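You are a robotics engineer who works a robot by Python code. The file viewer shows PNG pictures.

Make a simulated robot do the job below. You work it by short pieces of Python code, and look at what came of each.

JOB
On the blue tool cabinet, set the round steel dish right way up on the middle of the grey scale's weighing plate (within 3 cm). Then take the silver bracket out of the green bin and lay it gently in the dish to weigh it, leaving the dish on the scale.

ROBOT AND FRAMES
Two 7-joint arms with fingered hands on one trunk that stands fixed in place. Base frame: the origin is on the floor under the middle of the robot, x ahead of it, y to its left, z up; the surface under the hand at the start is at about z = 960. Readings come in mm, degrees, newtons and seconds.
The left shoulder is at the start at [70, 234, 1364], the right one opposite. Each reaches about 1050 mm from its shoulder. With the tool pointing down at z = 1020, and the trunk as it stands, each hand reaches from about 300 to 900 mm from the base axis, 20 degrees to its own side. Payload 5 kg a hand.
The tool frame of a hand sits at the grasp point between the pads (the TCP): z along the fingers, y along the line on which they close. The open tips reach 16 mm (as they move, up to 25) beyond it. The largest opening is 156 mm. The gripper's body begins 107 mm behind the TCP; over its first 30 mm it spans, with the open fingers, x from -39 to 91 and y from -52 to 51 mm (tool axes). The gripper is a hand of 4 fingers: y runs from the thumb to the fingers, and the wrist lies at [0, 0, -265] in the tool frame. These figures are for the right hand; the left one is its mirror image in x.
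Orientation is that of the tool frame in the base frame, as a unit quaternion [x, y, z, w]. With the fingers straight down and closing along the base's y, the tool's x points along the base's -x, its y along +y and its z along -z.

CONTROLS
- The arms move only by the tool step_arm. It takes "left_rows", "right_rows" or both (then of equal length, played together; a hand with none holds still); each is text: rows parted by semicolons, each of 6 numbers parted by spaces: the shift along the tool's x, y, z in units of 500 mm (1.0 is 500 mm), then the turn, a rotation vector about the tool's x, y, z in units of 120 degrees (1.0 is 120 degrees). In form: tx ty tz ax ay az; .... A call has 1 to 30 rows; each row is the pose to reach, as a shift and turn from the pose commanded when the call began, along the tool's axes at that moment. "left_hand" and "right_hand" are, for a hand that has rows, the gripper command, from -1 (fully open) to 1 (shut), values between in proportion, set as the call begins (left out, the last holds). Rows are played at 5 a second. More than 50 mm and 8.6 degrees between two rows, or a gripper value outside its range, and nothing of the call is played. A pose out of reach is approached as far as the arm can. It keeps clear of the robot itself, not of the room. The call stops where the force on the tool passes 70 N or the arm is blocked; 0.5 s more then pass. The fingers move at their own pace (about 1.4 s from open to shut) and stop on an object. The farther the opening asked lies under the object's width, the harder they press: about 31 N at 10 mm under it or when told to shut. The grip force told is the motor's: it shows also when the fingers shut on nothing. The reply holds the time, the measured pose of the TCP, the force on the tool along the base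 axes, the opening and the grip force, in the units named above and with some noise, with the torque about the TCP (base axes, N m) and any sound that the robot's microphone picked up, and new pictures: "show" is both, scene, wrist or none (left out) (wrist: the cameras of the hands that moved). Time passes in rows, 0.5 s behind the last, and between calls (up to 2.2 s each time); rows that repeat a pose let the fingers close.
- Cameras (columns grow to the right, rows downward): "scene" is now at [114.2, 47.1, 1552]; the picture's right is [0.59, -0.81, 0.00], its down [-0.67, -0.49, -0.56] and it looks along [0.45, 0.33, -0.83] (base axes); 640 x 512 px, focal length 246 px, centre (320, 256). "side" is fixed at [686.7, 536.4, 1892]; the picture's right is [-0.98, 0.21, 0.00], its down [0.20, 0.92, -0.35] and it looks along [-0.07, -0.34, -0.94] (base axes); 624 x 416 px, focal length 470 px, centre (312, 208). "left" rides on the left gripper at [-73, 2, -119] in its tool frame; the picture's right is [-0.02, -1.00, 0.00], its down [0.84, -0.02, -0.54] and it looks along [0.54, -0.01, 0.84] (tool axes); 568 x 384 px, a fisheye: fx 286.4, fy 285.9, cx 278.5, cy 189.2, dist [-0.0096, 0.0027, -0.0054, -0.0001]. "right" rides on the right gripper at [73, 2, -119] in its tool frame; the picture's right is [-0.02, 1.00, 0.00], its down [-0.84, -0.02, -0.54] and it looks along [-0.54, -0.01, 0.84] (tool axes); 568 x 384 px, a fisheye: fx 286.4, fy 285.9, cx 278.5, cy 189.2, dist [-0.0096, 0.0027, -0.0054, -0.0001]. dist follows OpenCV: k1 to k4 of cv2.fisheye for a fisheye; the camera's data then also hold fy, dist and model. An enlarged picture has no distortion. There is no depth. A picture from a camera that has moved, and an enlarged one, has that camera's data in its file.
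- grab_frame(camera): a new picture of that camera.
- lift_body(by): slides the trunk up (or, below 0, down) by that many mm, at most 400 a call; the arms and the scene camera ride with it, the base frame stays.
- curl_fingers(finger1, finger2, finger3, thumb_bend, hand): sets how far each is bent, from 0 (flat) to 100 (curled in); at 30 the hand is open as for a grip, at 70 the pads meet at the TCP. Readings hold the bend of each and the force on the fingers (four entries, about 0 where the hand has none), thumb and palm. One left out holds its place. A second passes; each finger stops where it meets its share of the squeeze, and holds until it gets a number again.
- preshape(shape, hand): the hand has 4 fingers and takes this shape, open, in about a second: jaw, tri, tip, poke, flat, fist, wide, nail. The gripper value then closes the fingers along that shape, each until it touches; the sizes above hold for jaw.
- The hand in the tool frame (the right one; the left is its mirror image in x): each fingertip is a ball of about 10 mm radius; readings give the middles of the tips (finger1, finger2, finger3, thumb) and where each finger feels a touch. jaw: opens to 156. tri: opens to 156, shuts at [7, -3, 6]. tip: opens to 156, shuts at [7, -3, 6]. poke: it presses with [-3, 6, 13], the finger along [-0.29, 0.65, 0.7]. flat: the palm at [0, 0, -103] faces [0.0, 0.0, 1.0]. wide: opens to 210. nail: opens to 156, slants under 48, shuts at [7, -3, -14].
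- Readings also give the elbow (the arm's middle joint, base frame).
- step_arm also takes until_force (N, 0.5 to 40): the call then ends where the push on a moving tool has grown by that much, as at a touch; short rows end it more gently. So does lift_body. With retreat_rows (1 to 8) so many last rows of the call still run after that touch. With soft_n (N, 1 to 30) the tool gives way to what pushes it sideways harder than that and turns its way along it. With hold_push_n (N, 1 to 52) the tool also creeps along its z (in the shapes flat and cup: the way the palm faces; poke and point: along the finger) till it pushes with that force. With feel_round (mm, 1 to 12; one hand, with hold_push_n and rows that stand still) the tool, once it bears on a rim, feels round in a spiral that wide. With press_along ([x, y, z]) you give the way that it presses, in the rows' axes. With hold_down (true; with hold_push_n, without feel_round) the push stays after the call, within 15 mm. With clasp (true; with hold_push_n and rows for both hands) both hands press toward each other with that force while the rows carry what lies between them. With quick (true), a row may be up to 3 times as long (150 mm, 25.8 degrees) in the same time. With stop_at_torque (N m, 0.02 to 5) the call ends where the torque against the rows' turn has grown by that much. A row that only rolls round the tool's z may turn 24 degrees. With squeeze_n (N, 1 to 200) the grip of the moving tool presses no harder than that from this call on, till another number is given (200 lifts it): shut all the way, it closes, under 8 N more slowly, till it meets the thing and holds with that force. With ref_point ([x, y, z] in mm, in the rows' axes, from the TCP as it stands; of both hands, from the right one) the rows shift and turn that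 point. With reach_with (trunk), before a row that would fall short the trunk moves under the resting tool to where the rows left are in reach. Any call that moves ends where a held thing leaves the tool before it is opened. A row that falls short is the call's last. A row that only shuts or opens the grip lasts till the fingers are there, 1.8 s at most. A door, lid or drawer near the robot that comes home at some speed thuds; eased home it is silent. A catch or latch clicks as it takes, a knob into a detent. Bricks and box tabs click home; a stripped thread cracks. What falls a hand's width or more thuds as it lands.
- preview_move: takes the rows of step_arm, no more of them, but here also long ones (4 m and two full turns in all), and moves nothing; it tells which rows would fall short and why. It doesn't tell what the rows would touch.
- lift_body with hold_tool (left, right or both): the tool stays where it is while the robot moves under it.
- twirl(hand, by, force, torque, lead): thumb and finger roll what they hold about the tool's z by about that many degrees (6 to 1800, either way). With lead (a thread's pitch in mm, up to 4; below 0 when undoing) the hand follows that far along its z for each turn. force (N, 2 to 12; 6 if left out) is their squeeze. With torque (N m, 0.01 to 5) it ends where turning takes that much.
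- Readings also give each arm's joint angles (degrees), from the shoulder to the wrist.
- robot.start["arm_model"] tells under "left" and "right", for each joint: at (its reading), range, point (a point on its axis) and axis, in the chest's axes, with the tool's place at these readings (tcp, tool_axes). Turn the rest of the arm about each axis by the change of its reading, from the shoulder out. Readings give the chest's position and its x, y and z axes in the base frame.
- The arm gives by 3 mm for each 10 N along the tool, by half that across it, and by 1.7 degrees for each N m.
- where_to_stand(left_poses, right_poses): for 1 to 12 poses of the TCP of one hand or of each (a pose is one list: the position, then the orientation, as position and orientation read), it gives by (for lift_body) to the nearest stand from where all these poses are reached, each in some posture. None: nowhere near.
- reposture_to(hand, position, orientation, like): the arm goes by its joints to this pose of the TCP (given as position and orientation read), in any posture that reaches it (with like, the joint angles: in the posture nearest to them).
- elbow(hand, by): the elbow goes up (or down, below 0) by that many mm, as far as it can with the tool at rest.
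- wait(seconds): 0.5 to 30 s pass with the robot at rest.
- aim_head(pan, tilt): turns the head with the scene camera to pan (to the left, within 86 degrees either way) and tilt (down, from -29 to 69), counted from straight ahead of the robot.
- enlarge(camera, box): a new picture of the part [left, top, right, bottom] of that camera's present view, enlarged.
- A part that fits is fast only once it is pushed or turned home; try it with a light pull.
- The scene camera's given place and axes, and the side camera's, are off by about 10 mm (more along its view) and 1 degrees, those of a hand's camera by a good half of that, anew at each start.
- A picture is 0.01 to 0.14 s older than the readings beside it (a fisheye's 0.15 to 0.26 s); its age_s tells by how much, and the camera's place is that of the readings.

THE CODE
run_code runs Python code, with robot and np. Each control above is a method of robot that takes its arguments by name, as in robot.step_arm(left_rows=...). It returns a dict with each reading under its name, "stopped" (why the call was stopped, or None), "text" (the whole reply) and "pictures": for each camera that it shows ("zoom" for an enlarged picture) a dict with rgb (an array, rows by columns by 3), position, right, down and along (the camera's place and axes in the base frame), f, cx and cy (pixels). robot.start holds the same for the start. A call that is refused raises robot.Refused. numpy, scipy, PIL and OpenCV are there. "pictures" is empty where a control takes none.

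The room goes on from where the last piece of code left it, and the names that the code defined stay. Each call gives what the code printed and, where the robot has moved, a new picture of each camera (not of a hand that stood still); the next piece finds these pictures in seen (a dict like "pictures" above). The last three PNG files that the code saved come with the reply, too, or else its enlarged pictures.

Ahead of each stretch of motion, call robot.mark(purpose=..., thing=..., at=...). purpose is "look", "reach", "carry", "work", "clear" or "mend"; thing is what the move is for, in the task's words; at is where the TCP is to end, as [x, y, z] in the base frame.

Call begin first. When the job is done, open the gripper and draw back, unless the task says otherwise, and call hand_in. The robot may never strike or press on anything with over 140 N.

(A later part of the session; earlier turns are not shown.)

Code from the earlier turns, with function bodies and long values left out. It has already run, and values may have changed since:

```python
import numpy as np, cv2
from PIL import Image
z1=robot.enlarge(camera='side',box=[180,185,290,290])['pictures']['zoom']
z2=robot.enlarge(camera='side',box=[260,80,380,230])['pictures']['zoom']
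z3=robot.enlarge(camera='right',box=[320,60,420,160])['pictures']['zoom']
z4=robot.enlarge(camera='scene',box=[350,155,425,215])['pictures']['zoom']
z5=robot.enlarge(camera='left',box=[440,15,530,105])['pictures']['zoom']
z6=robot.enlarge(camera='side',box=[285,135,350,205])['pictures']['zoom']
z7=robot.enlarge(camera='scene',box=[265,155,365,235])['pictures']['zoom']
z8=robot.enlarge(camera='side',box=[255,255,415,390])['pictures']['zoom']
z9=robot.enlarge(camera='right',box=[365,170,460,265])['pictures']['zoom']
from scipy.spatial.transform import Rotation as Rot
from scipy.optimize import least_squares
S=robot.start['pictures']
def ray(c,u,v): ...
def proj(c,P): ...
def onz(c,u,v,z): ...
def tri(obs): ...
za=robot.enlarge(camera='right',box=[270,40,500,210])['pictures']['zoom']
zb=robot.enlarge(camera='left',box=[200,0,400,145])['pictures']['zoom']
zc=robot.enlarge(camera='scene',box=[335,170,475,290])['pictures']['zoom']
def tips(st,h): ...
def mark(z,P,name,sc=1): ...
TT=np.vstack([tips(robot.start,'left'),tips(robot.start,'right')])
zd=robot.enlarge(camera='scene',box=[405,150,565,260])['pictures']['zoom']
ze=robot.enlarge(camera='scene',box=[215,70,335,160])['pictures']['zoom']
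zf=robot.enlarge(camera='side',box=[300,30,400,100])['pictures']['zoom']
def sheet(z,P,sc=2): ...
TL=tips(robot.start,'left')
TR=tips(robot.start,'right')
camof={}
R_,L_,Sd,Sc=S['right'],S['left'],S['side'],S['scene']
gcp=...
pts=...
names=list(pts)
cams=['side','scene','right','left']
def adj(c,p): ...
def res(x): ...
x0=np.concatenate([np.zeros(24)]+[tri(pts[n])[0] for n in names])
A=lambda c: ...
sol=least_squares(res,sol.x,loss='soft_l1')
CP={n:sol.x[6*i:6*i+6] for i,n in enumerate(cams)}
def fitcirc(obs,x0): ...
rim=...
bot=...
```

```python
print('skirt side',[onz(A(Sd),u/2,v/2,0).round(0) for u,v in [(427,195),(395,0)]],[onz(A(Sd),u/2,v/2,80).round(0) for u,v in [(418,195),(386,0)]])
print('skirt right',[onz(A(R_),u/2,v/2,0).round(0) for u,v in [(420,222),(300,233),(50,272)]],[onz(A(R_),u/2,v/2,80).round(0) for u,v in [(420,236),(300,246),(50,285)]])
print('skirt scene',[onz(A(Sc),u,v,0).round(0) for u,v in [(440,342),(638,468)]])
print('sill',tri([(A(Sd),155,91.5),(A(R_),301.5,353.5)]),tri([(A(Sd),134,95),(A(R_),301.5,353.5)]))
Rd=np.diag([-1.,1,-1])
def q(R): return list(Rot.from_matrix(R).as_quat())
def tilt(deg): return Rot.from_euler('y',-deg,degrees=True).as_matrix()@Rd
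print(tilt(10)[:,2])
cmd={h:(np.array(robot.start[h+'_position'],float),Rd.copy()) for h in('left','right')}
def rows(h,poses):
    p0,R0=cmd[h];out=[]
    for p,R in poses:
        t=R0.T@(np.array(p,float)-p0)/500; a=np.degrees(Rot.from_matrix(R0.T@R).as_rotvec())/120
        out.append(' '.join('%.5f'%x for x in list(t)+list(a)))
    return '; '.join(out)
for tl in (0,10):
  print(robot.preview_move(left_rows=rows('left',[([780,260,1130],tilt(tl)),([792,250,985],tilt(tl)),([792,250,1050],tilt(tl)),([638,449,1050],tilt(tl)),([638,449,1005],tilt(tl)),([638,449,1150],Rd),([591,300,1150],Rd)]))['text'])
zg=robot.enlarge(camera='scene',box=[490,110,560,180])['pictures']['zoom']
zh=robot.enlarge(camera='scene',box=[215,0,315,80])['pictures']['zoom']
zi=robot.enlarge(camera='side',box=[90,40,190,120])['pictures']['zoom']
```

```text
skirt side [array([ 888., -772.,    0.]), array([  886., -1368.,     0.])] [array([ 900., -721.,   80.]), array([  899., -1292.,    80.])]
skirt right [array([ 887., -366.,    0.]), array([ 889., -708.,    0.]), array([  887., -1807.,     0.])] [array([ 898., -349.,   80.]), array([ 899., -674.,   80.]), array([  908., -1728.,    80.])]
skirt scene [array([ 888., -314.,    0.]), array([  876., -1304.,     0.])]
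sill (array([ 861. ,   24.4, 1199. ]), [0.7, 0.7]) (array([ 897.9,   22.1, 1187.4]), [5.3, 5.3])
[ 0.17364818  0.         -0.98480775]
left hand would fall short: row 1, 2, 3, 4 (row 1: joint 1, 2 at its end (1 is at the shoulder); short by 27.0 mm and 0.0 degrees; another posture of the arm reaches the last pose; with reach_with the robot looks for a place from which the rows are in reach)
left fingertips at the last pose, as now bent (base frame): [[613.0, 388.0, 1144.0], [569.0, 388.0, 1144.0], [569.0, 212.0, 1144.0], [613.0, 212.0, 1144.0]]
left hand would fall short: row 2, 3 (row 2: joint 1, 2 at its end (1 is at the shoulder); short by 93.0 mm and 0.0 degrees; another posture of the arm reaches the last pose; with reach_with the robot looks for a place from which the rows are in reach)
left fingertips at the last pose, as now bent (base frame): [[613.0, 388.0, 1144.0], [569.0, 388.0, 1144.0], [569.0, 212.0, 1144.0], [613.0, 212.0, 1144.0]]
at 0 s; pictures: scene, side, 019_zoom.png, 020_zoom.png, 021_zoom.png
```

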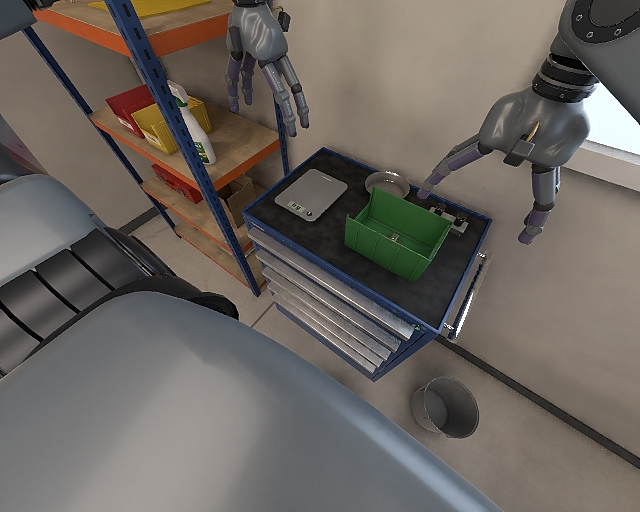

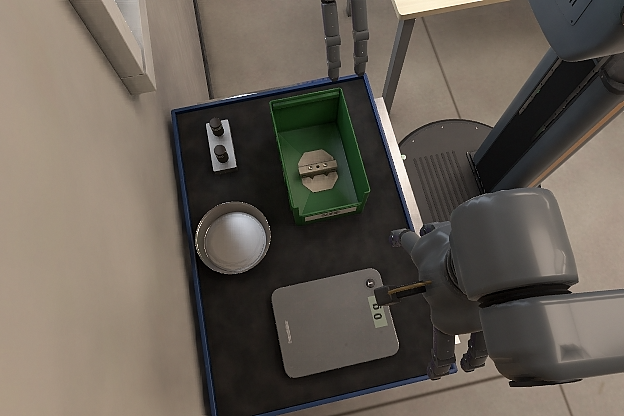

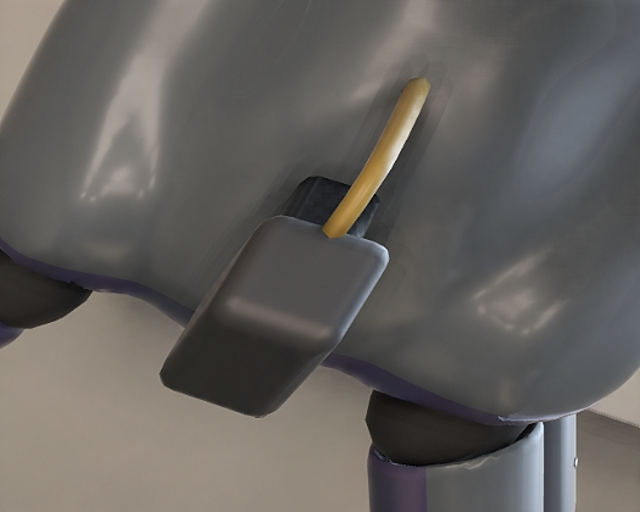

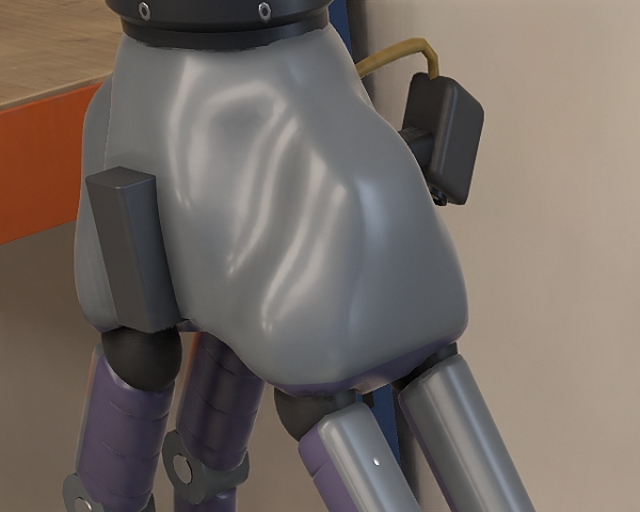

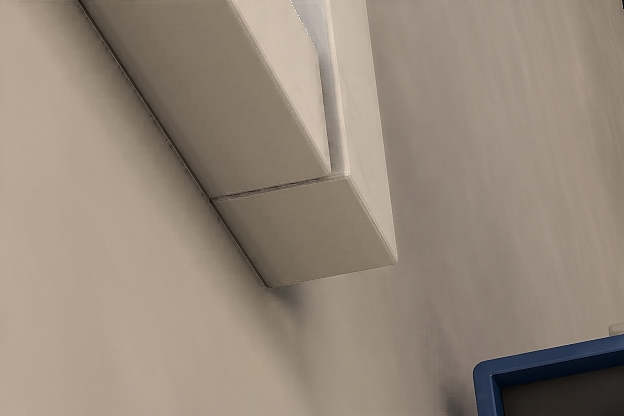

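```python
print('post foot',onz(A(Sc),258,294,0).round(0),'far post',onz(A(Sc),286,172,700).round(0))
print(tri([(A(Sc),279,139),(A(L_),100,0)]))
AM=robot.start['arm_model']
def fk(h,j,chest=np.array([0.2,-0.3,1365.3])):
    m=AM[h];R=np.eye(3);t=np.zeros(3);P=[]
    for i in range(7):
        p=np.array(m['point'][i]);a=np.array(m['axis'][i]);a=a/np.linalg.norm(a)
        P.append(R@p+t+chest)
        Ri=Rot.from_rotvec(a*np.radians(j[i]-m['at'][i])).as_matrix()
        t=t+R@(p-Ri@p);R=R@Ri
    return R@np.array(m['tcp'])+t+chest,R@np.array(m['tool_axes']).T,np.array(P)
def ik(h,p,R,j0,w=0.02,chest=np.array([0.2,-0.3,1365.3]),fix=None):
    rg=np.array(AM[h]['range'])
    def r(j):
        a,b,_=fk(h,j,chest);o=[a-p,10*np.degrees(Rot.from_matrix(b@R.T).as_rotvec()),w*(j-j0)]
        if fix: o.append([5*(j[fix[0]]-fix[1])])
        return np.concatenate(o)
    s=least_squares(r,np.clip(j0,rg[:,0]+1,rg[:,1]-1),bounds=(rg[:,0],rg[:,1]))
    return s.x,np.linalg.norm(s.fun[:6])
j0=np.array(robot.start['left_joint angles'])
for p in ([517,480,1277],[792,250,1100],[792,250,985],[638,449,1005],[591,129,982],[591,129,1150]):
    print(p)
    for j2 in (110,90,70,50,30,15):
        j,e=ik('left',np.array(p),Rd,np.array([40,j2,-30,70,-60,90,-60.]),fix=(1,j2))
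        print('  ',j.round(0),round(e,1),fk('left',j)[2][3].round(0))
```

```text
post foot [458. 825.   0.] far post [927. 866. 700.]
(array([ 659.7,  646.3, 1109.5]), [33.8, 33.8])
[517, 480, 1277]
   [ -1. 110.   8.  94. -69.  96. -84.] 0.0 [ 104.  562. 1490.]
   [111.  87. -90.  95. -87. 110. -81.] 14.4 [ 119.  582. 1384.]
   [ 72.  78. -47.  90. -94. 115. -80.] 29.6 [ 171.  571. 1356.]
   [ 84.  70. -59.  80. -97. 115. -81.] 79.8 [ 220.  553. 1366.]
   [ 146.   54. -147.   72.  -61.   98.  -87.] 117.4 [ 216.  505. 1536.]
   [ 142.   47. -147.   63.  -57.   99.  -90.] 152.5 [ 249.  477. 1547.]
[792, 250, 1100]
   [-66. 131.  56.  76. -71.  75. -70.] 110.8 [ 305.  482. 1450.]
   [ 90.  59. -90.  82. -90.  84. -67.] 140.1 [ 279.  517. 1365.]
   [ 90.  50. -90.  72. -90.  86. -69.] 93.0 [ 320.  482. 1365.]
   [ 90.  41. -90.  60. -90.  88. -71.] 46.3 [ 356.  439. 1365.]
   [  84.   30.  -75.   44. -102.   94.  -77.] 0.0 [ 389.  381. 1340.]
   [  63.   15.  -15.   51. -159.  111.  -89.] 0.0 [ 389.  316. 1239.]
[792, 250, 985]
   [ 80.  67. -90.  90. -93.  74. -67.] 191.8 [ 236.  543. 1337.]
   [ 80.  58. -89.  80. -93.  76. -68.] 143.6 [ 280.  514. 1330.]
   [ 81.  50. -89.  70. -93.  78. -69.] 96.9 [ 320.  479. 1324.]
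   [ 81.  40. -89.  58. -93.  80. -72.] 50.6 [ 355.  436. 1319.]
   [ 81.  29. -89.  42. -93.  81. -77.] 3.9 [ 388.  377. 1314.]
   [  56.   15.  -17.   46. -157.  100.  -89.] 0.0 [ 372.  315. 1203.]
[638, 449, 1005]
   [-66. 113.  46.  81. -77.  70. -82.] 20.0 [ 226.  546. 1410.]
   [ 80.  78. -90.  87. -91.  78. -80.] 54.9 [ 175.  569. 1347.]
   [ 80.  69. -90.  77. -92.  81. -81.] 5.5 [ 225.  549. 1339.]
   [  33.   50.  -15.   78. -128.  104.  -89.] 0.0 [ 224.  497. 1188.]
   [  28.   30.    9.   82. -156.  115. -103.] 2.4 [ 241.  415. 1116.]
   [  27.   23.   15.   84. -164.  115. -107.] 24.0 [ 242.  381. 1095.]
[591, 129, 982]
   [ 76.  77. -89. 118. -98.  74. -48.] 167.1 [ 181.  567. 1339.]
   [ 77.  66. -89. 110. -98.  77. -45.] 113.0 [ 238.  541. 1326.]
   [ 77.  57. -89. 102. -99.  80. -44.] 61.4 [ 286.  508. 1316.]
   [ 77.  47. -88.  94. -99.  82. -43.] 11.3 [ 325.  470. 1307.]
   [  36.   30.  -34.   95. -135.  109.  -56.] 0.0 [ 278.  393. 1130.]
   [  27.   17.  -19.   96. -154.  115.  -68.] 16.3 [ 252.  326. 1078.]
[591, 129, 1150]
   [-66. 123.  68. 105. -78.  83. -45.] 65.2 [ 275.  510. 1443.]
   [ 95.  67. -91. 112. -86.  89. -45.] 110.6 [ 237.  543. 1381.]
   [ 95.  57. -91. 104. -86.  91. -43.] 58.8 [ 287.  511. 1386.]
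   [ 95.  48. -91.  96. -86.  93. -42.] 8.5 [ 328.  473. 1389.]
   [  62.   35.  -47.   93. -114.  115.  -46.] 18.1 [ 348.  412. 1242.]
   [  61.   28.  -46.   87. -119.  115.  -48.] 55.8 [ 362.  379. 1232.]
at 0 s; pictures: none, as the robot has not moved
```

```python
for tl in (0,6):
 for j2 in (25,30,35):
  jg,e=ik('left',np.array([780,255,1100]),tilt(tl),np.array([70,j2,-60,50,-110,95,-77.]),fix=(1,j2))
  print(tl,jg.round(0),round(e,1),fk('left',jg)[2][3].round(0))
  for s in np.linspace(0,1,9):
    p,R,P=fk('left',j0+(jg-j0)*s)
    print('    ',p.round(0),R[:,2].round(2),R[:,1].round(2),P[3].round(0))
print(robot.where_to_stand(left_poses=[[792,250,985]+q(Rd),[780,255,1100]+q(Rd),[638,449,1005]+q(Rd),[591,129,982]+q(Rd),[591,129,1150]+q(Rd)])['text'])
```

```text
0 [  67.   25.  -36.   52. -135.  107.  -81.] 0.0 [ 381.  364. 1263.]
     [ 518.  479. 1280.] [ 0.  0. -1.] [-0.  1.  0.] [ 105.  562. 1488.]
     [ 526.  539. 1252.] [ 0.06 -0.05 -1.  ] [-0.13  0.99 -0.06] [  95.  580. 1427.]
     [ 540.  572. 1207.] [ 0.09 -0.11 -0.99] [-0.22  0.97 -0.13] [ 104.  584. 1365.]
     [ 566.  574. 1155.] [ 0.1  -0.16 -0.98] [-0.27  0.95 -0.18] [ 132.  576. 1308.]
     [ 604.  546. 1106.] [ 0.08 -0.2  -0.98] [-0.27  0.94 -0.22] [ 174.  554. 1263.]
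     [ 650.  493. 1073.] [ 0.04 -0.22 -0.98] [-0.25  0.94 -0.22] [ 227.  521. 1235.]
     [ 699.  421. 1059.] [ 0.   -0.19 -0.98] [-0.18  0.96 -0.19] [ 283.  477. 1226.]
     [ 744.  339. 1069.] [-0.02 -0.12 -0.99] [-0.1   0.99 -0.12] [ 337.  424. 1236.]
     [ 780.  255. 1100.] [-0.  0. -1.] [-0.  1.  0.] [ 381.  364. 1263.]
0 [  75.   30.  -55.   50. -118.  101.  -77.] 0.0 [ 381.  385. 1299.]
     [ 518.  479. 1280.] [ 0.  0. -1.] [-0.  1.  0.] [ 105.  562. 1488.]
     [ 524.  536. 1248.] [ 0.05 -0.08 -1.  ] [-0.14  0.99 -0.09] [  94.  579. 1430.]
     [ 538.  563. 1198.] [ 0.08 -0.16 -0.98] [-0.24  0.96 -0.17] [ 103.  584. 1370.]
     [ 564.  558. 1144.] [ 0.08 -0.23 -0.97] [-0.28  0.93 -0.24] [ 130.  577. 1317.]
     [ 603.  524. 1096.] [ 0.05 -0.27 -0.96] [-0.28  0.92 -0.28] [ 174.  559. 1277.]
     [ 649.  467. 1065.] [ 0.01 -0.28 -0.96] [-0.25  0.93 -0.28] [ 227.  529. 1253.]
     [ 697.  397. 1055.] [-0.02 -0.24 -0.97] [-0.18  0.96 -0.23] [ 284.  489. 1250.]
     [ 741.  324. 1067.] [-0.03 -0.15 -0.99] [-0.09  0.99 -0.14] [ 338.  440. 1266.]
     [ 780.  255. 1100.] [-0.  0. -1.] [0. 1. 0.] [ 381.  385. 1299.]
0 [ 90.  34. -90.  50. -90.  90. -74.] 3.8 [ 379.  404. 1365.]
     [ 518.  479. 1280.] [ 0.  0. -1.] [-0.  1.  0.] [ 105.  562. 1488.]
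     [ 520.  528. 1237.] [ 0.04 -0.13 -0.99] [-0.16  0.98 -0.14] [  91.  579. 1431.]
     [ 535.  541. 1179.] [ 0.06 -0.25 -0.97] [-0.25  0.93 -0.26] [ 101.  585. 1374.]
     [ 563.  519. 1122.] [ 0.05 -0.35 -0.94] [-0.29  0.89 -0.35] [ 131.  578. 1325.]
     [ 603.  469. 1076.] [ 0.01 -0.4  -0.91] [-0.28  0.88 -0.39] [ 178.  561. 1291.]
     [ 647.  405. 1049.] [-0.04 -0.4  -0.92] [-0.23  0.89 -0.38] [ 234.  533. 1278.]
     [ 690.  341. 1043.] [-0.07 -0.33 -0.94] [-0.16  0.93 -0.32] [ 291.  497. 1287.]
     [ 733.  288. 1059.] [-0.07 -0.2  -0.98] [-0.07  0.98 -0.19] [ 342.  453. 1317.]
     [ 777.  256. 1100.] [ 0. -0. -1.] [ 0.  1. -0.] [ 379.  404. 1365.]
6 [  60.   25.  -26.   62. -143.  107.  -81.] 0.0 [ 365.  368. 1227.]
     [ 518.  479. 1280.] [ 0.  0. -1.] [-0.  1.  0.] [ 105.  562. 1488.]
     [ 526.  533. 1251.] [ 0.06 -0.03 -1.  ] [-0.11  0.99 -0.04] [  96.  580. 1427.]
     [ 541.  563. 1209.] [ 0.1  -0.07 -0.99] [-0.18  0.98 -0.09] [ 104.  584. 1365.]
     [ 566.  567. 1160.] [ 0.11 -0.11 -0.99] [-0.23  0.97 -0.13] [ 128.  576. 1307.]
     [ 602.  543. 1114.] [ 0.11 -0.14 -0.99] [-0.24  0.96 -0.16] [ 167.  555. 1259.]
     [ 647.  494. 1081.] [ 0.09 -0.15 -0.99] [-0.21  0.96 -0.16] [ 215.  523. 1225.]
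     [ 696.  426. 1066.] [ 0.08 -0.13 -0.99] [-0.16  0.98 -0.14] [ 268.  480. 1208.]
     [ 742.  344. 1072.] [ 0.08 -0.08 -0.99] [-0.09  0.99 -0.09] [ 320.  428. 1209.]
     [ 780.  255. 1100.] [ 0.1   0.   -0.99] [-0.  1.  0.] [ 365.  368. 1227.]
6 [  64.   30.  -38.   60. -131.  102.  -77.] 0.0 [ 365.  391. 1253.]
     [ 518.  479. 1280.] [ 0.  0. -1.] [-0.  1.  0.] [ 105.  562. 1488.]
     [ 525.  532. 1250.] [ 0.06 -0.05 -1.  ] [-0.12  0.99 -0.06] [  95.  579. 1430.]
     [ 539.  559. 1205.] [ 0.09 -0.1  -0.99] [-0.2   0.97 -0.11] [ 102.  584. 1371.]
     [ 564.  559. 1156.] [ 0.1  -0.14 -0.98] [-0.24  0.96 -0.16] [ 126.  578. 1317.]
     [ 601.  532. 1111.] [ 0.09 -0.18 -0.98] [-0.25  0.95 -0.19] [ 165.  560. 1272.]
     [ 646.  482. 1079.] [ 0.08 -0.18 -0.98] [-0.22  0.95 -0.2 ] [ 213.  531. 1242.]
     [ 694.  415. 1065.] [ 0.06 -0.16 -0.99] [-0.17  0.97 -0.17] [ 266.  492. 1228.]
     [ 740.  337. 1072.] [ 0.07 -0.1  -0.99] [-0.09  0.99 -0.1 ] [ 319.  445. 1232.]
     [ 780.  255. 1100.] [ 0.1   0.   -0.99] [-0.  1.  0.] [ 365.  391. 1253.]
6 [  72.   35.  -56.   59. -117.   96.  -73.] 0.0 [ 365.  412. 1291.]
     [ 518.  479. 1280.] [ 0.  0. -1.] [-0.  1.  0.] [ 105.  562. 1488.]
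     [ 524.  530. 1247.] [ 0.05 -0.07 -1.  ] [-0.13  0.99 -0.08] [  94.  579. 1433.]
     [ 538.  553. 1200.] [ 0.08 -0.14 -0.99] [-0.22  0.96 -0.15] [ 100.  584. 1377.]
     [ 564.  547. 1149.] [ 0.09 -0.19 -0.98] [-0.26  0.94 -0.21] [ 125.  579. 1326.]
     [ 601.  515. 1104.] [ 0.08 -0.23 -0.97] [-0.27  0.93 -0.24] [ 164.  564. 1286.]
     [ 646.  462. 1074.] [ 0.06 -0.24 -0.97] [-0.23  0.94 -0.25] [ 213.  538. 1261.]
     [ 694.  395. 1063.] [ 0.05 -0.2  -0.98] [-0.17  0.96 -0.21] [ 267.  504. 1253.]
     [ 739.  324. 1072.] [ 0.06 -0.12 -0.99] [-0.09  0.99 -0.13] [ 319.  461. 1264.]
     [ 780.  255. 1100.] [ 0.1   0.   -0.99] [0. 1. 0.] [ 365.  412. 1291.]
by: -100.0
at 0 s; pictures: scene, side
```

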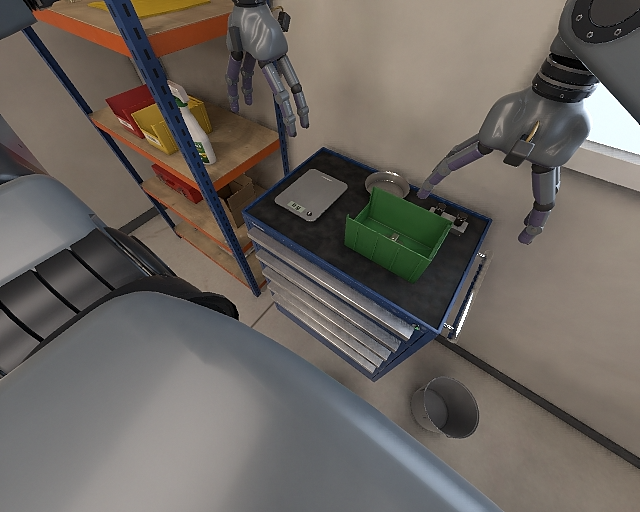

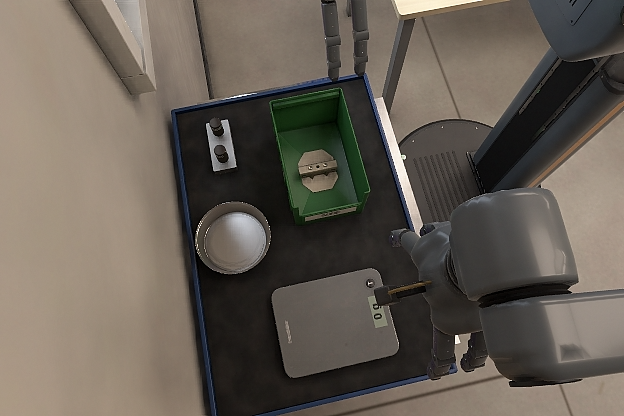

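```python
Rg=tilt(6)
pre=np.array([783,251,1100.])
jg,e=ik('left',pre,Rg,np.array([70,33,-50,58,-120,97,-75.]),fix=(1,33));print(jg.round(1),e)
# hand-camera correction in the tool frame
def toolpose(st,h): return np.array(st[h+'_position'],float),Rot.from_quat(st[h+'_orientation']).as_matrix()
def AH(c,st,h):
    R0=toolpose(robot.start,h)[1];R=toolpose(st,h)[1];M=R@R0.T
    return adj(c,np.concatenate([M@CP[h][:3],M@CP[h][3:]]))
def show(r,h='left'):
    print('stopped',r['stopped'],'t',r['clock'])
    for k in('position','orientation','contact_force','ft_torque','finger_gap','grip_force','finger forces','fingertips','joint angles','elbow'): print(' ',k,r.get(h+'_'+k))
    print('  chest',r.get('chest position'))
    for l in r['text'].split('\n'):
        if 'sound' in l or 'heard' in l or 'touch' in l: print(' ',l)
robot.mark(purpose='reach',thing='round steel dish',at=[792,250,994])
r=robot.reposture_to(hand='left',position=list(pre),orientation=q(Rg),like=[float(x) for x in jg])
cmd['left']=(pre,Rg);print(r['text'])
```

```text
[  70.2   33.   -50.8   58.4 -121.2   97.9  -74.3] 0.00016182827776357373
clock: 4.7
left_position: [783.5, 251.5, 1099.8]
left_orientation: [-0.001, 0.999, -0.001, 0.051]
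left_contact_force: [0.3, 0.0, 0.2]
left_ft_torque: [0.04, 0.0, 0.0]
left_finger_gap: 156.0
left_grip_force: 0.1
left_shape: jaw
left_bend: [30.0, 30.0, 30.0, 30.0]
left_finger forces: [0.0, 0.0, 0.1, 0.1, 0.1, 0.0]
left_fingertips: [[-22.2, 88.3, 5.8], [22.3, 87.3, 6.3], [22.3, -88.1, 6.2], [-22.5, -88.1, 5.7]]
left_joint angles: [70.5, 33.0, -51.2, 58.3, -120.7, 97.9, -74.2]
left_elbow: [366.0, 404.5, 1283.7]
right_position: [534.7, 3.3, 1252.8]
right_orientation: [0.001, 1.0, -0.001, 0.0]
right_contact_force: [-0.1, -0.2, -0.6]
right_ft_torque: [0.0, -0.01, 0.0]
right_finger_gap: 156.0
right_grip_force: 0.2
right_shape: jaw
right_bend: [30.0, 30.0, 30.0, 30.0]
right_finger forces: [0.1, 0.1, 0.0, 0.1, 0.0, 0.0]
right_fingertips: [[22.5, 86.6, 6.2], [-21.8, 87.1, 6.0], [-22.6, -86.9, 5.7], [22.1, -86.7, 6.3]]
right_joint angles: [82.6, 26.7, -62.2, 112.0, 92.9, -115.1, -5.8]
right_elbow: [398.1, -365.1, 1340.0]
trunk travel left (down, up): [-750.0, 190.0]
chest position: [0.3, -0.5, 1365.7]
chest axes: [[1.0, 0.0, -0.0002], [0.0, 1.0, -0.0001], [0.0002, 0.0001, 1.0]]
head pan, tilt: [36.2, 56.1]
at 5 s; pictures: scene, left, side
```

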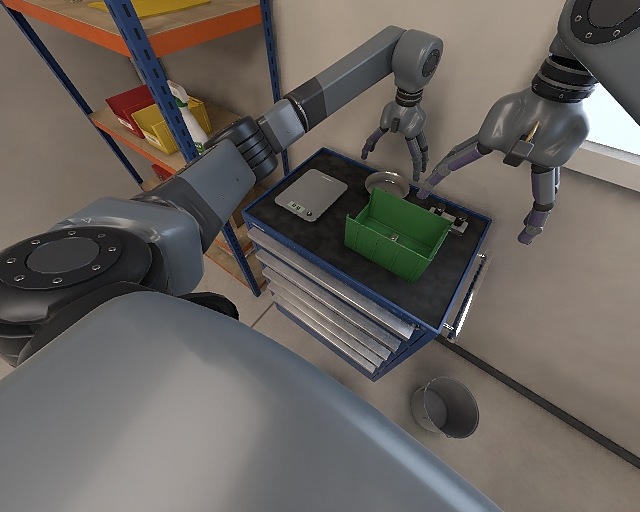

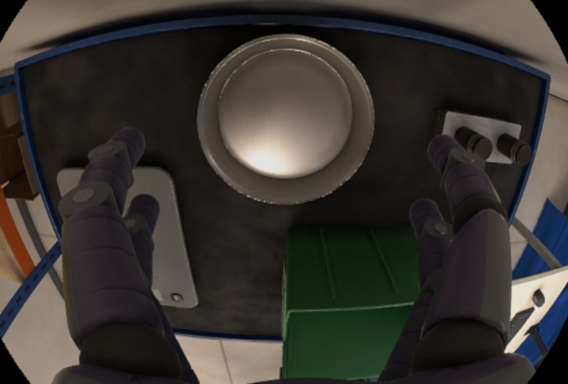

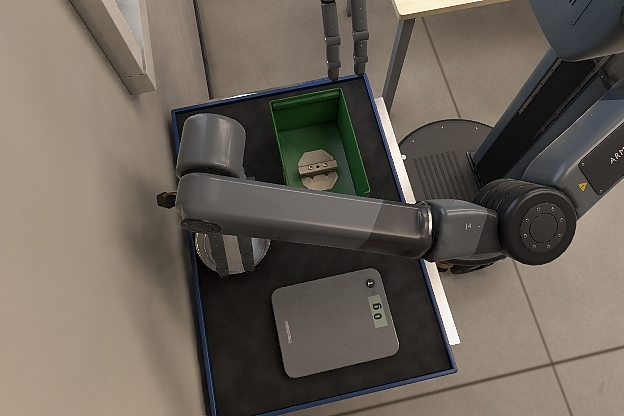

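```python
r1=r
L1=seen['left'];L1c=AH(L1,r1,'left')
zk=robot.enlarge(camera='left',box=[185,20,390,225])['pictures']['zoom'];zkc=AH(zk,r1,'left')
th=np.linspace(0,2*np.pi,60)
circ=lambda c,rad:np.stack([c[0]+rad*np.cos(th),c[1]+rad*np.sin(th),c[2]+0*th],1)
Image.fromarray(sheet(zkc,circ([791.9,249.6,1000.6],75.4),2)).save('a.png')
zl=robot.enlarge(camera='scene',box=[345,90,445,210])['pictures']['zoom'];camof[id(zl)]='scene'
Image.fromarray(sheet(A(zl),np.vstack([tips(r1,'left'),circ([791.9,249.6,1000.6],75.4)]),2)).save('b.png')
print(tips(r1,'left').round(1))
```

```text
[[ 806.   339.8 1096.1]
 [ 761.8  338.7 1091.1]
 [ 762.1  163.3 1091.5]
 [ 806.6  163.4 1096.6]]
at 5 s; pictures: a.png, b.png
```

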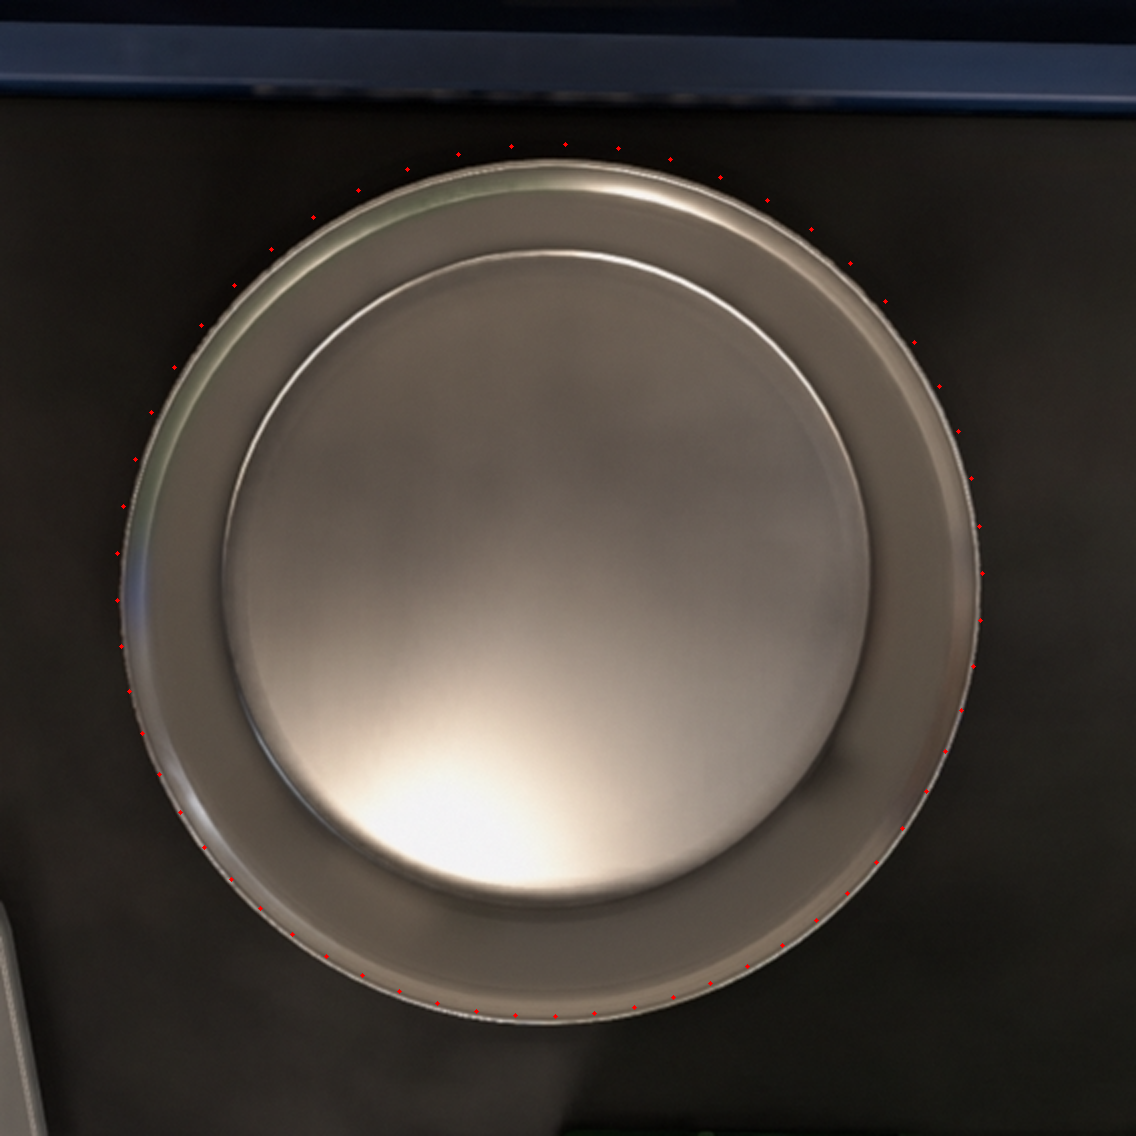

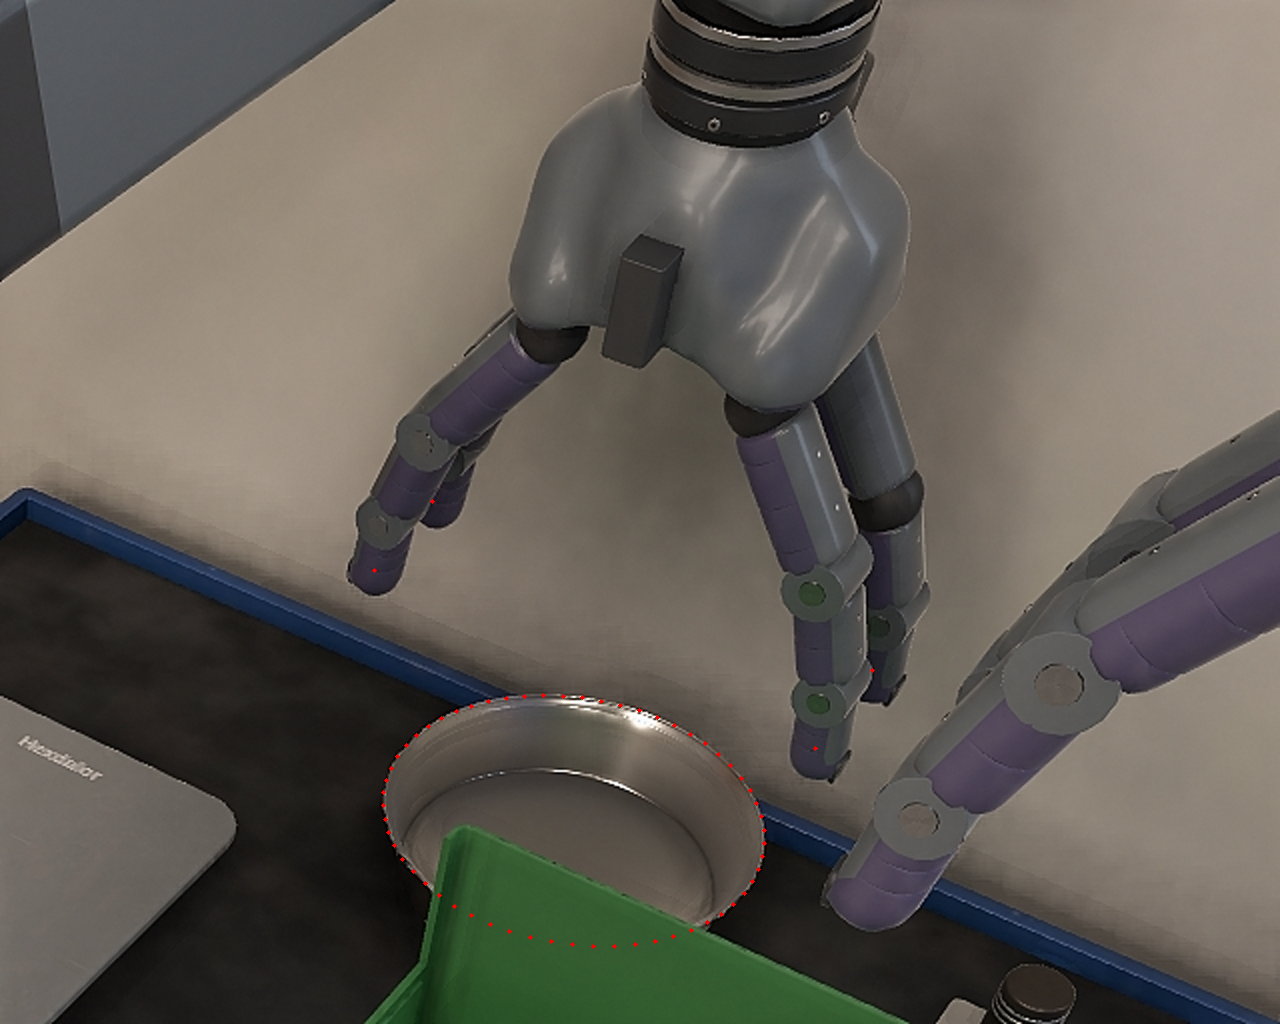

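```python
from scipy.spatial.transform import Slerp
from scipy.interpolate import PchipInterpolator
def path(h,way,n,Rend=None,rot_span=(0,1)):
    """smooth path from the commanded pose through way points; eased at both ends"""
    p0,R0=cmd[h];W=np.vstack([p0]+[np.array(w,float) for w in way]);Rend=R0 if Rend is None else Rend
    d=np.r_[0,np.cumsum(np.linalg.norm(np.diff(W,axis=0),axis=1))];d/=d[-1]
    f=PchipInterpolator(d,W,axis=0);sl=Slerp([0,1],Rot.from_matrix([R0,Rend]))
    out=[]
    for t in np.arange(1,n+1)/n:
        s=t*t*(3-2*t);u=np.clip((s-rot_span[0])/(rot_span[1]-rot_span[0]),0,1)
        out.append((f(s),sl(u).as_matrix()))
    return out
def go(poses,h='left',**kw):
    r=robot.step_arm(**{h+'_rows':rows(h,poses)},**kw)
    cmd[h]=poses[-1] if not r['stopped'] else (np.array(r[h+'_position'],float),poses[-1][1])
    show(r,h);return r
P=path('left',[[789,249.8,1040],[789.5,249.8,992]],9)
pv=robot.preview_move(left_rows=rows('left',P))['text'];print(pv)
if 'short' not in pv.split('\n')[0] or 'no row' in pv:
    r=go(P)
```

```text
every row is in reach
left fingertips at the last pose, as now bent (base frame): [[812.0, 338.0, 988.0], [768.0, 338.0, 984.0], [768.0, 162.0, 984.0], [812.0, 162.0, 988.0]]
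stopped None t 6.9
  position [790.3, 247.1, 992.7]
  orientation [-0.001, 0.999, -0.005, 0.052]
  contact_force [-0.9, -4.1, 3.3]
  ft_torque [-0.2, 0.03, 0.08]
  finger_gap 156.0
  grip_force 0.2
  finger forces [0.0, 0.1, 4.0, 0.0, 0.9, 0.0]
  fingertips [[-22.2, 88.3, 5.8], [22.3, 87.3, 6.3], [22.2, -91.0, 5.0], [-22.3, -89.1, 6.2]]
  joint angles [64.4, 31.1, -53.6, 53.4, -121.5, 87.8, -75.7]
  elbow [362.2, 393.2, 1246.3]
  chest [0.3, -1.5, 1365.2]
  left_touch: [-, -, [22.0, -80.9, -9.7], [-18.6, -79.5, -6.0]]
at 7 s; pictures: scene, left, side
```

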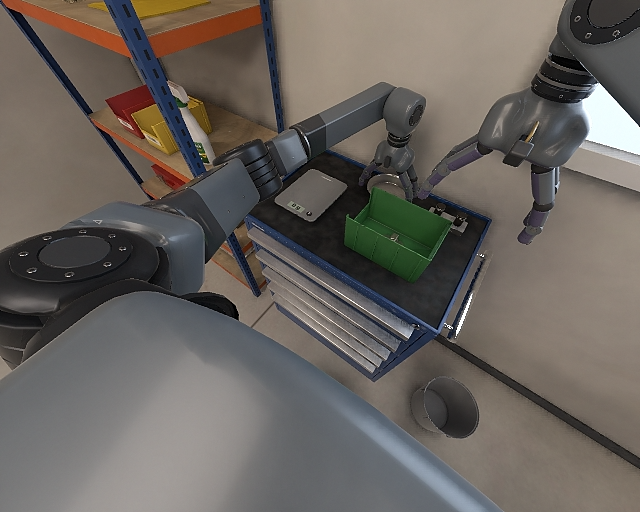

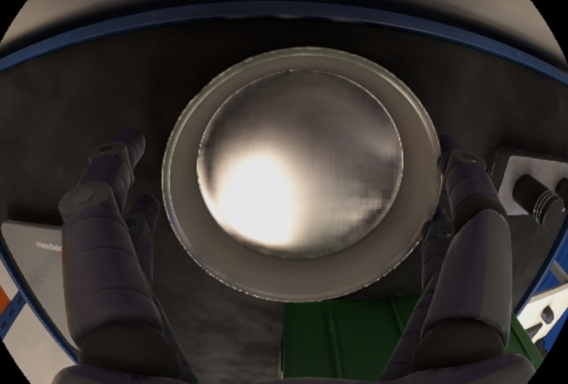

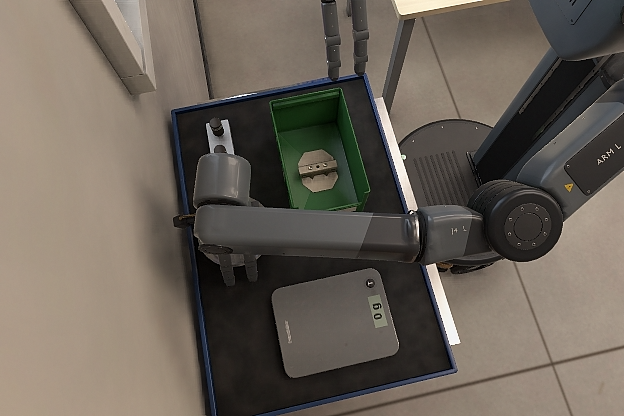

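```python
r2=r
zk=robot.enlarge(camera='left',box=[130,20,470,330])['pictures']['zoom'];zkc=AH(zk,r2,'left')
Image.fromarray(sheet(zkc,np.vstack([tips(r2,'left'),circ([790,249.6,1000.6],75.4)]),2)).save('a.png')
zl=robot.enlarge(camera='scene',box=[352,150,428,210])['pictures']['zoom'];camof[id(zl)]='scene'
Image.fromarray(sheet(A(zl),np.vstack([tips(r2,'left'),circ([791.9,249.6,1000.6],75.4)]),2)).save('b.png')
zm=robot.enlarge(camera='right',box=[350,165,470,275])['pictures']['zoom'];camof[id(zm)]='right'
Image.fromarray(sheet(A(zm),np.vstack([tips(r2,'left'),circ([791.9,249.6,1000.6],75.4)]),2)).save('c.png')
print(r2['text'])
```

```text
clock: 6.9
left_position: [790.3, 247.1, 992.7]
left_orientation: [-0.001, 0.999, -0.005, 0.052]
left_contact_force: [-0.9, -4.1, 3.3]
left_ft_torque: [-0.2, 0.03, 0.08]
left_finger_gap: 156.0
left_grip_force: 0.2
left_shape: jaw
left_bend: [30.0, 30.0, 27.0, 30.0]
left_finger forces: [0.0, 0.1, 4.0, 0.0, 0.9, 0.0]
left_fingertips: [[-22.2, 88.3, 5.8], [22.3, 87.3, 6.3], [22.2, -91.0, 5.0], [-22.3, -89.1, 6.2]]
left_touch: [-, -, [22.0, -80.9, -9.7], [-18.6, -79.5, -6.0]]
left_joint angles: [64.4, 31.1, -53.6, 53.4, -121.5, 87.8, -75.7]
left_elbow: [362.2, 393.2, 1246.3]
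right_position: [534.9, 2.9, 1253.6]
right_orientation: [0.001, 1.0, -0.001, 0.0]
right_contact_force: [0.2, 0.7, 0.9]
right_ft_torque: [-0.01, 0.02, 0.01]
right_finger_gap: 156.0
right_grip_force: 0.0
right_shape: jaw
right_bend: [30.0, 30.0, 30.0, 30.0]
right_finger forces: [0.0, 0.1, 0.0, 0.1, 0.1, 0.0]
right_fingertips: [[22.5, 86.6, 6.2], [-21.8, 87.1, 6.0], [-22.6, -86.9, 5.7], [22.1, -86.7, 6.3]]
right_joint angles: [82.5, 26.7, -62.2, 112.0, 92.9, -115.1, -5.8]
right_elbow: [398.2, -364.0, 1337.5]
left joints allow a turn about the tool's z of: [90.0, -260.0]
trunk travel left (down, up): [-750.0, 190.0]
chest position: [0.3, -1.5, 1365.2]
chest axes: [[1.0, -0.0004, 0.0001], [0.0004, 1.0, 0.0006], [-0.0001, -0.0006, 1.0]]
head pan, tilt: [36.2, 56.1]
at 7 s; pictures: a.png, b.png, c.png
```

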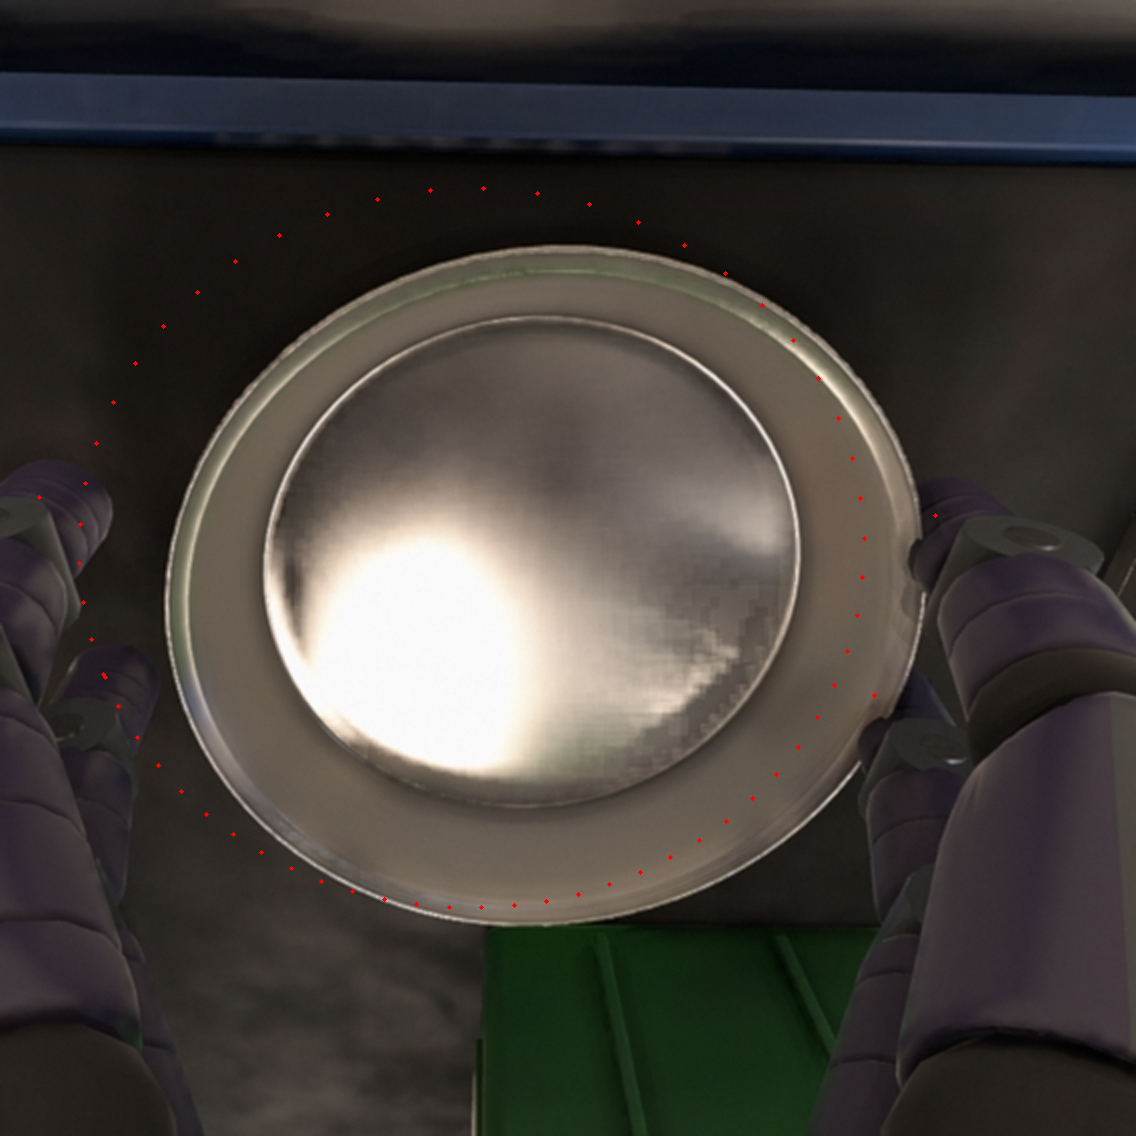

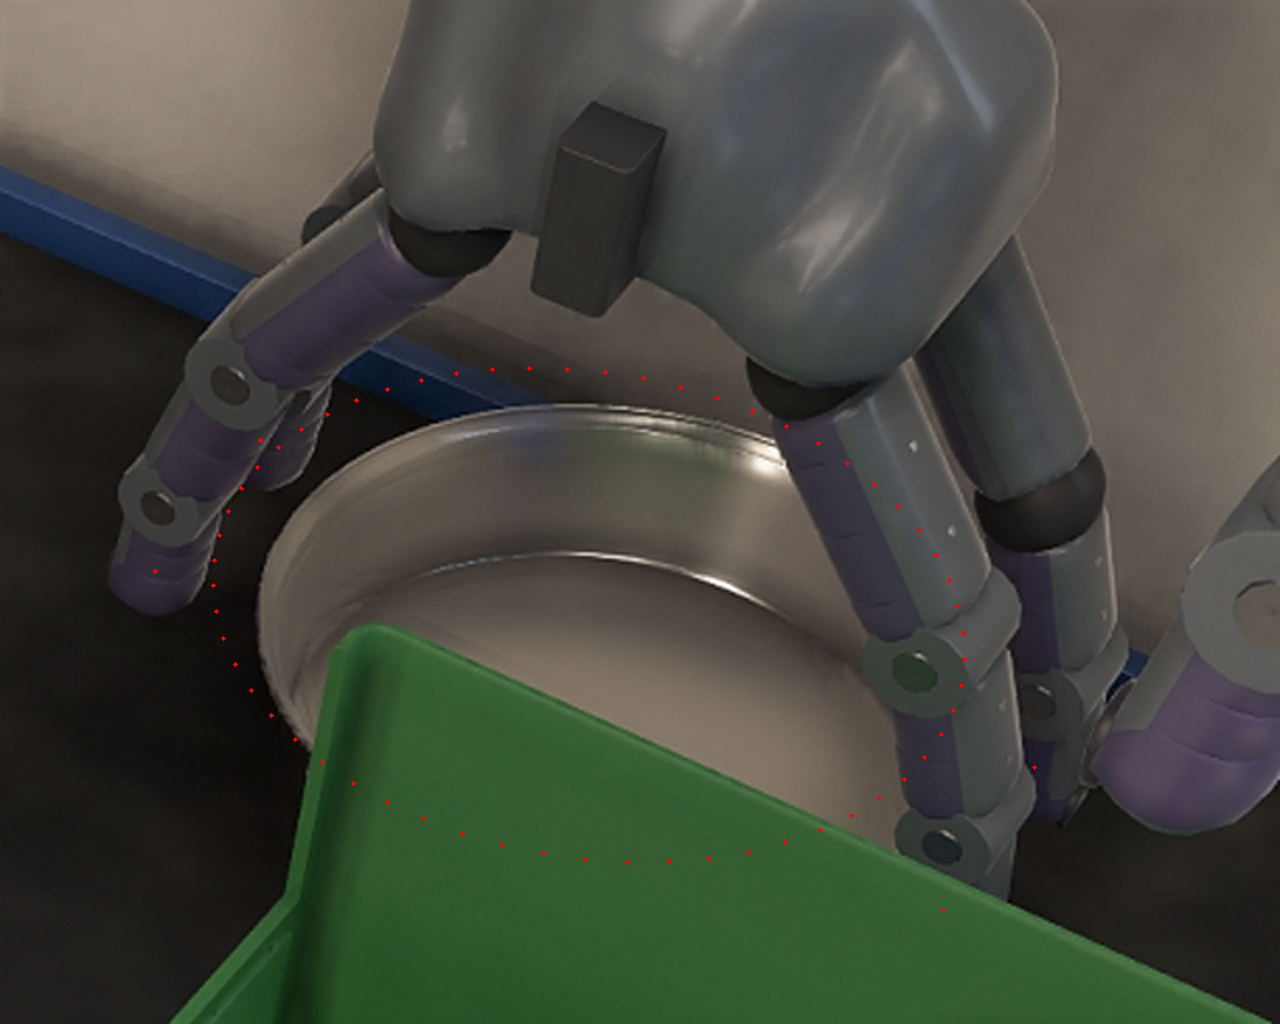

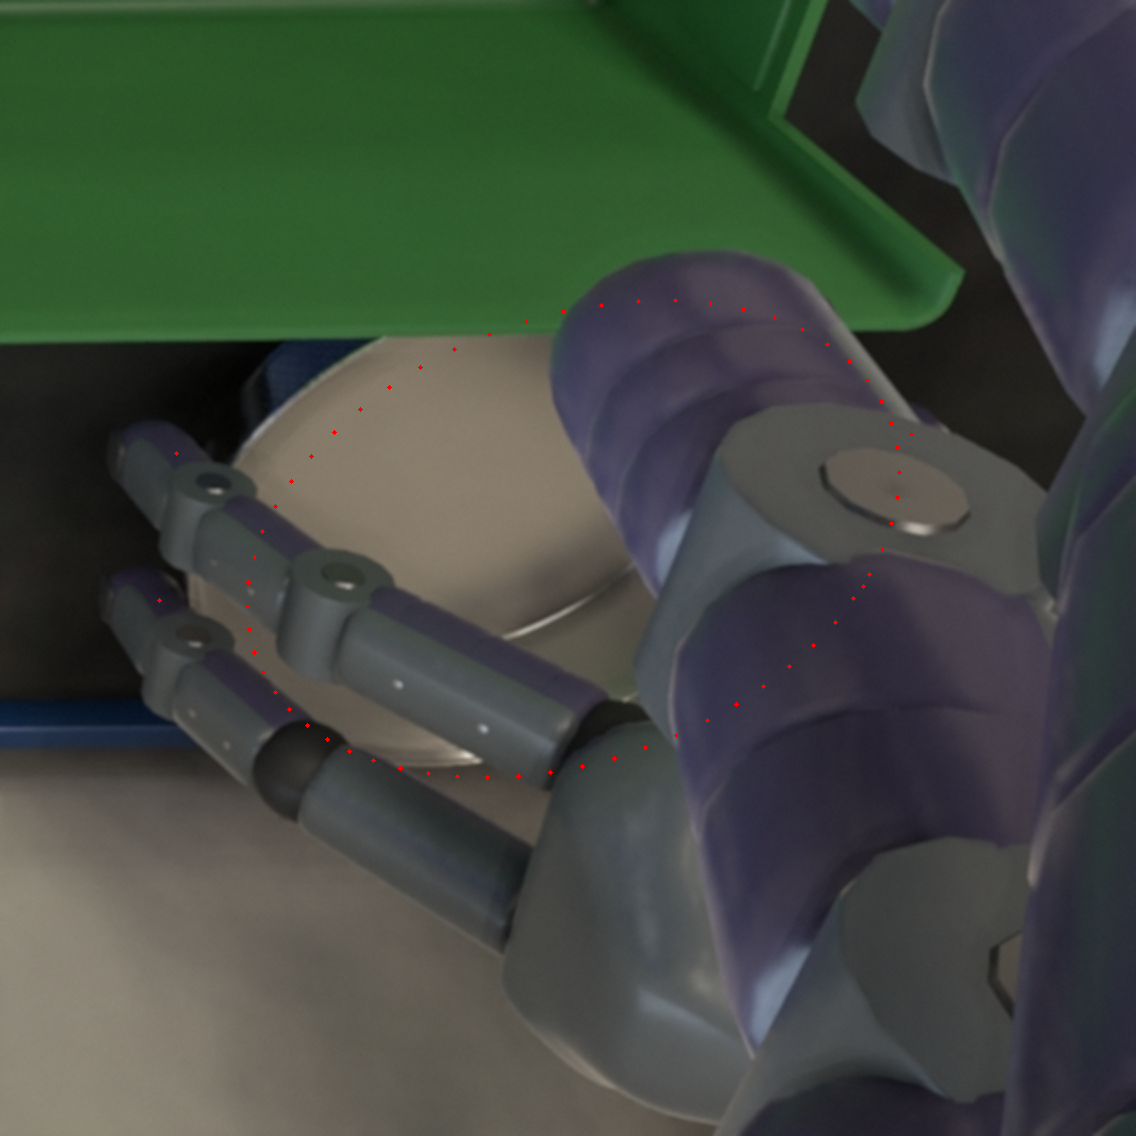

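```python
obs=[(zkc,u/2,v/2) for u,v in [(165,600),(570,244),(520,926),(925,580),(270,368),(830,355),(250,810),(790,832)]]+[(A(zl),u/2,v/2) for u,v in [(258,615),(570,404),(330,470),(740,427),(290,720)]]+[(A(zm),u/2,v/2) for u,v in [(430,767),(310,380),(188,600)]]
def fit2(obs,x0,tiltfree=False):
    def r(x):
        n=np.array([x[4],x[5],1.]) if tiltfree else np.array([0,0,1.]);o=[]
        for c,u,v in obs:
            a,d=ray(c,u,v);p=a+d*((x[:3]-a)@n)/(d@n);o.append(np.linalg.norm(p-x[:3])-x[3])
        return o
    s=least_squares(r,list(x0)+([0,0] if tiltfree else []));return s.x.round(3),s.fun.round(1)
print(fit2(obs,[785,238,1000,75]));print(fit2(obs,[785,238,1000,75],True))
```

```text
(array([ 784.704,  235.352, 1002.002,   74.912]), array([-0.9, -1.3, -0.1, -1.3, -1.7, -2.2, -1. , -1.3,  0.2,  0.8,  2.1,
        0.7,  0.1,  2.3,  1.4,  2.4]))
(array([ 7.837980e+02,  2.347840e+02,  1.002239e+03,  7.462500e+01,
       -1.700000e-02, -2.000000e-02]), array([-0.6, -0.1,  0.5, -0.8, -0.5, -1.6, -1.4, -0.2,  0.6, -0.7,  1.8,
       -0.4,  0. ,  1.9, -0.7,  2.2]))
at 7 s; pictures: none, as the robot has not moved
```

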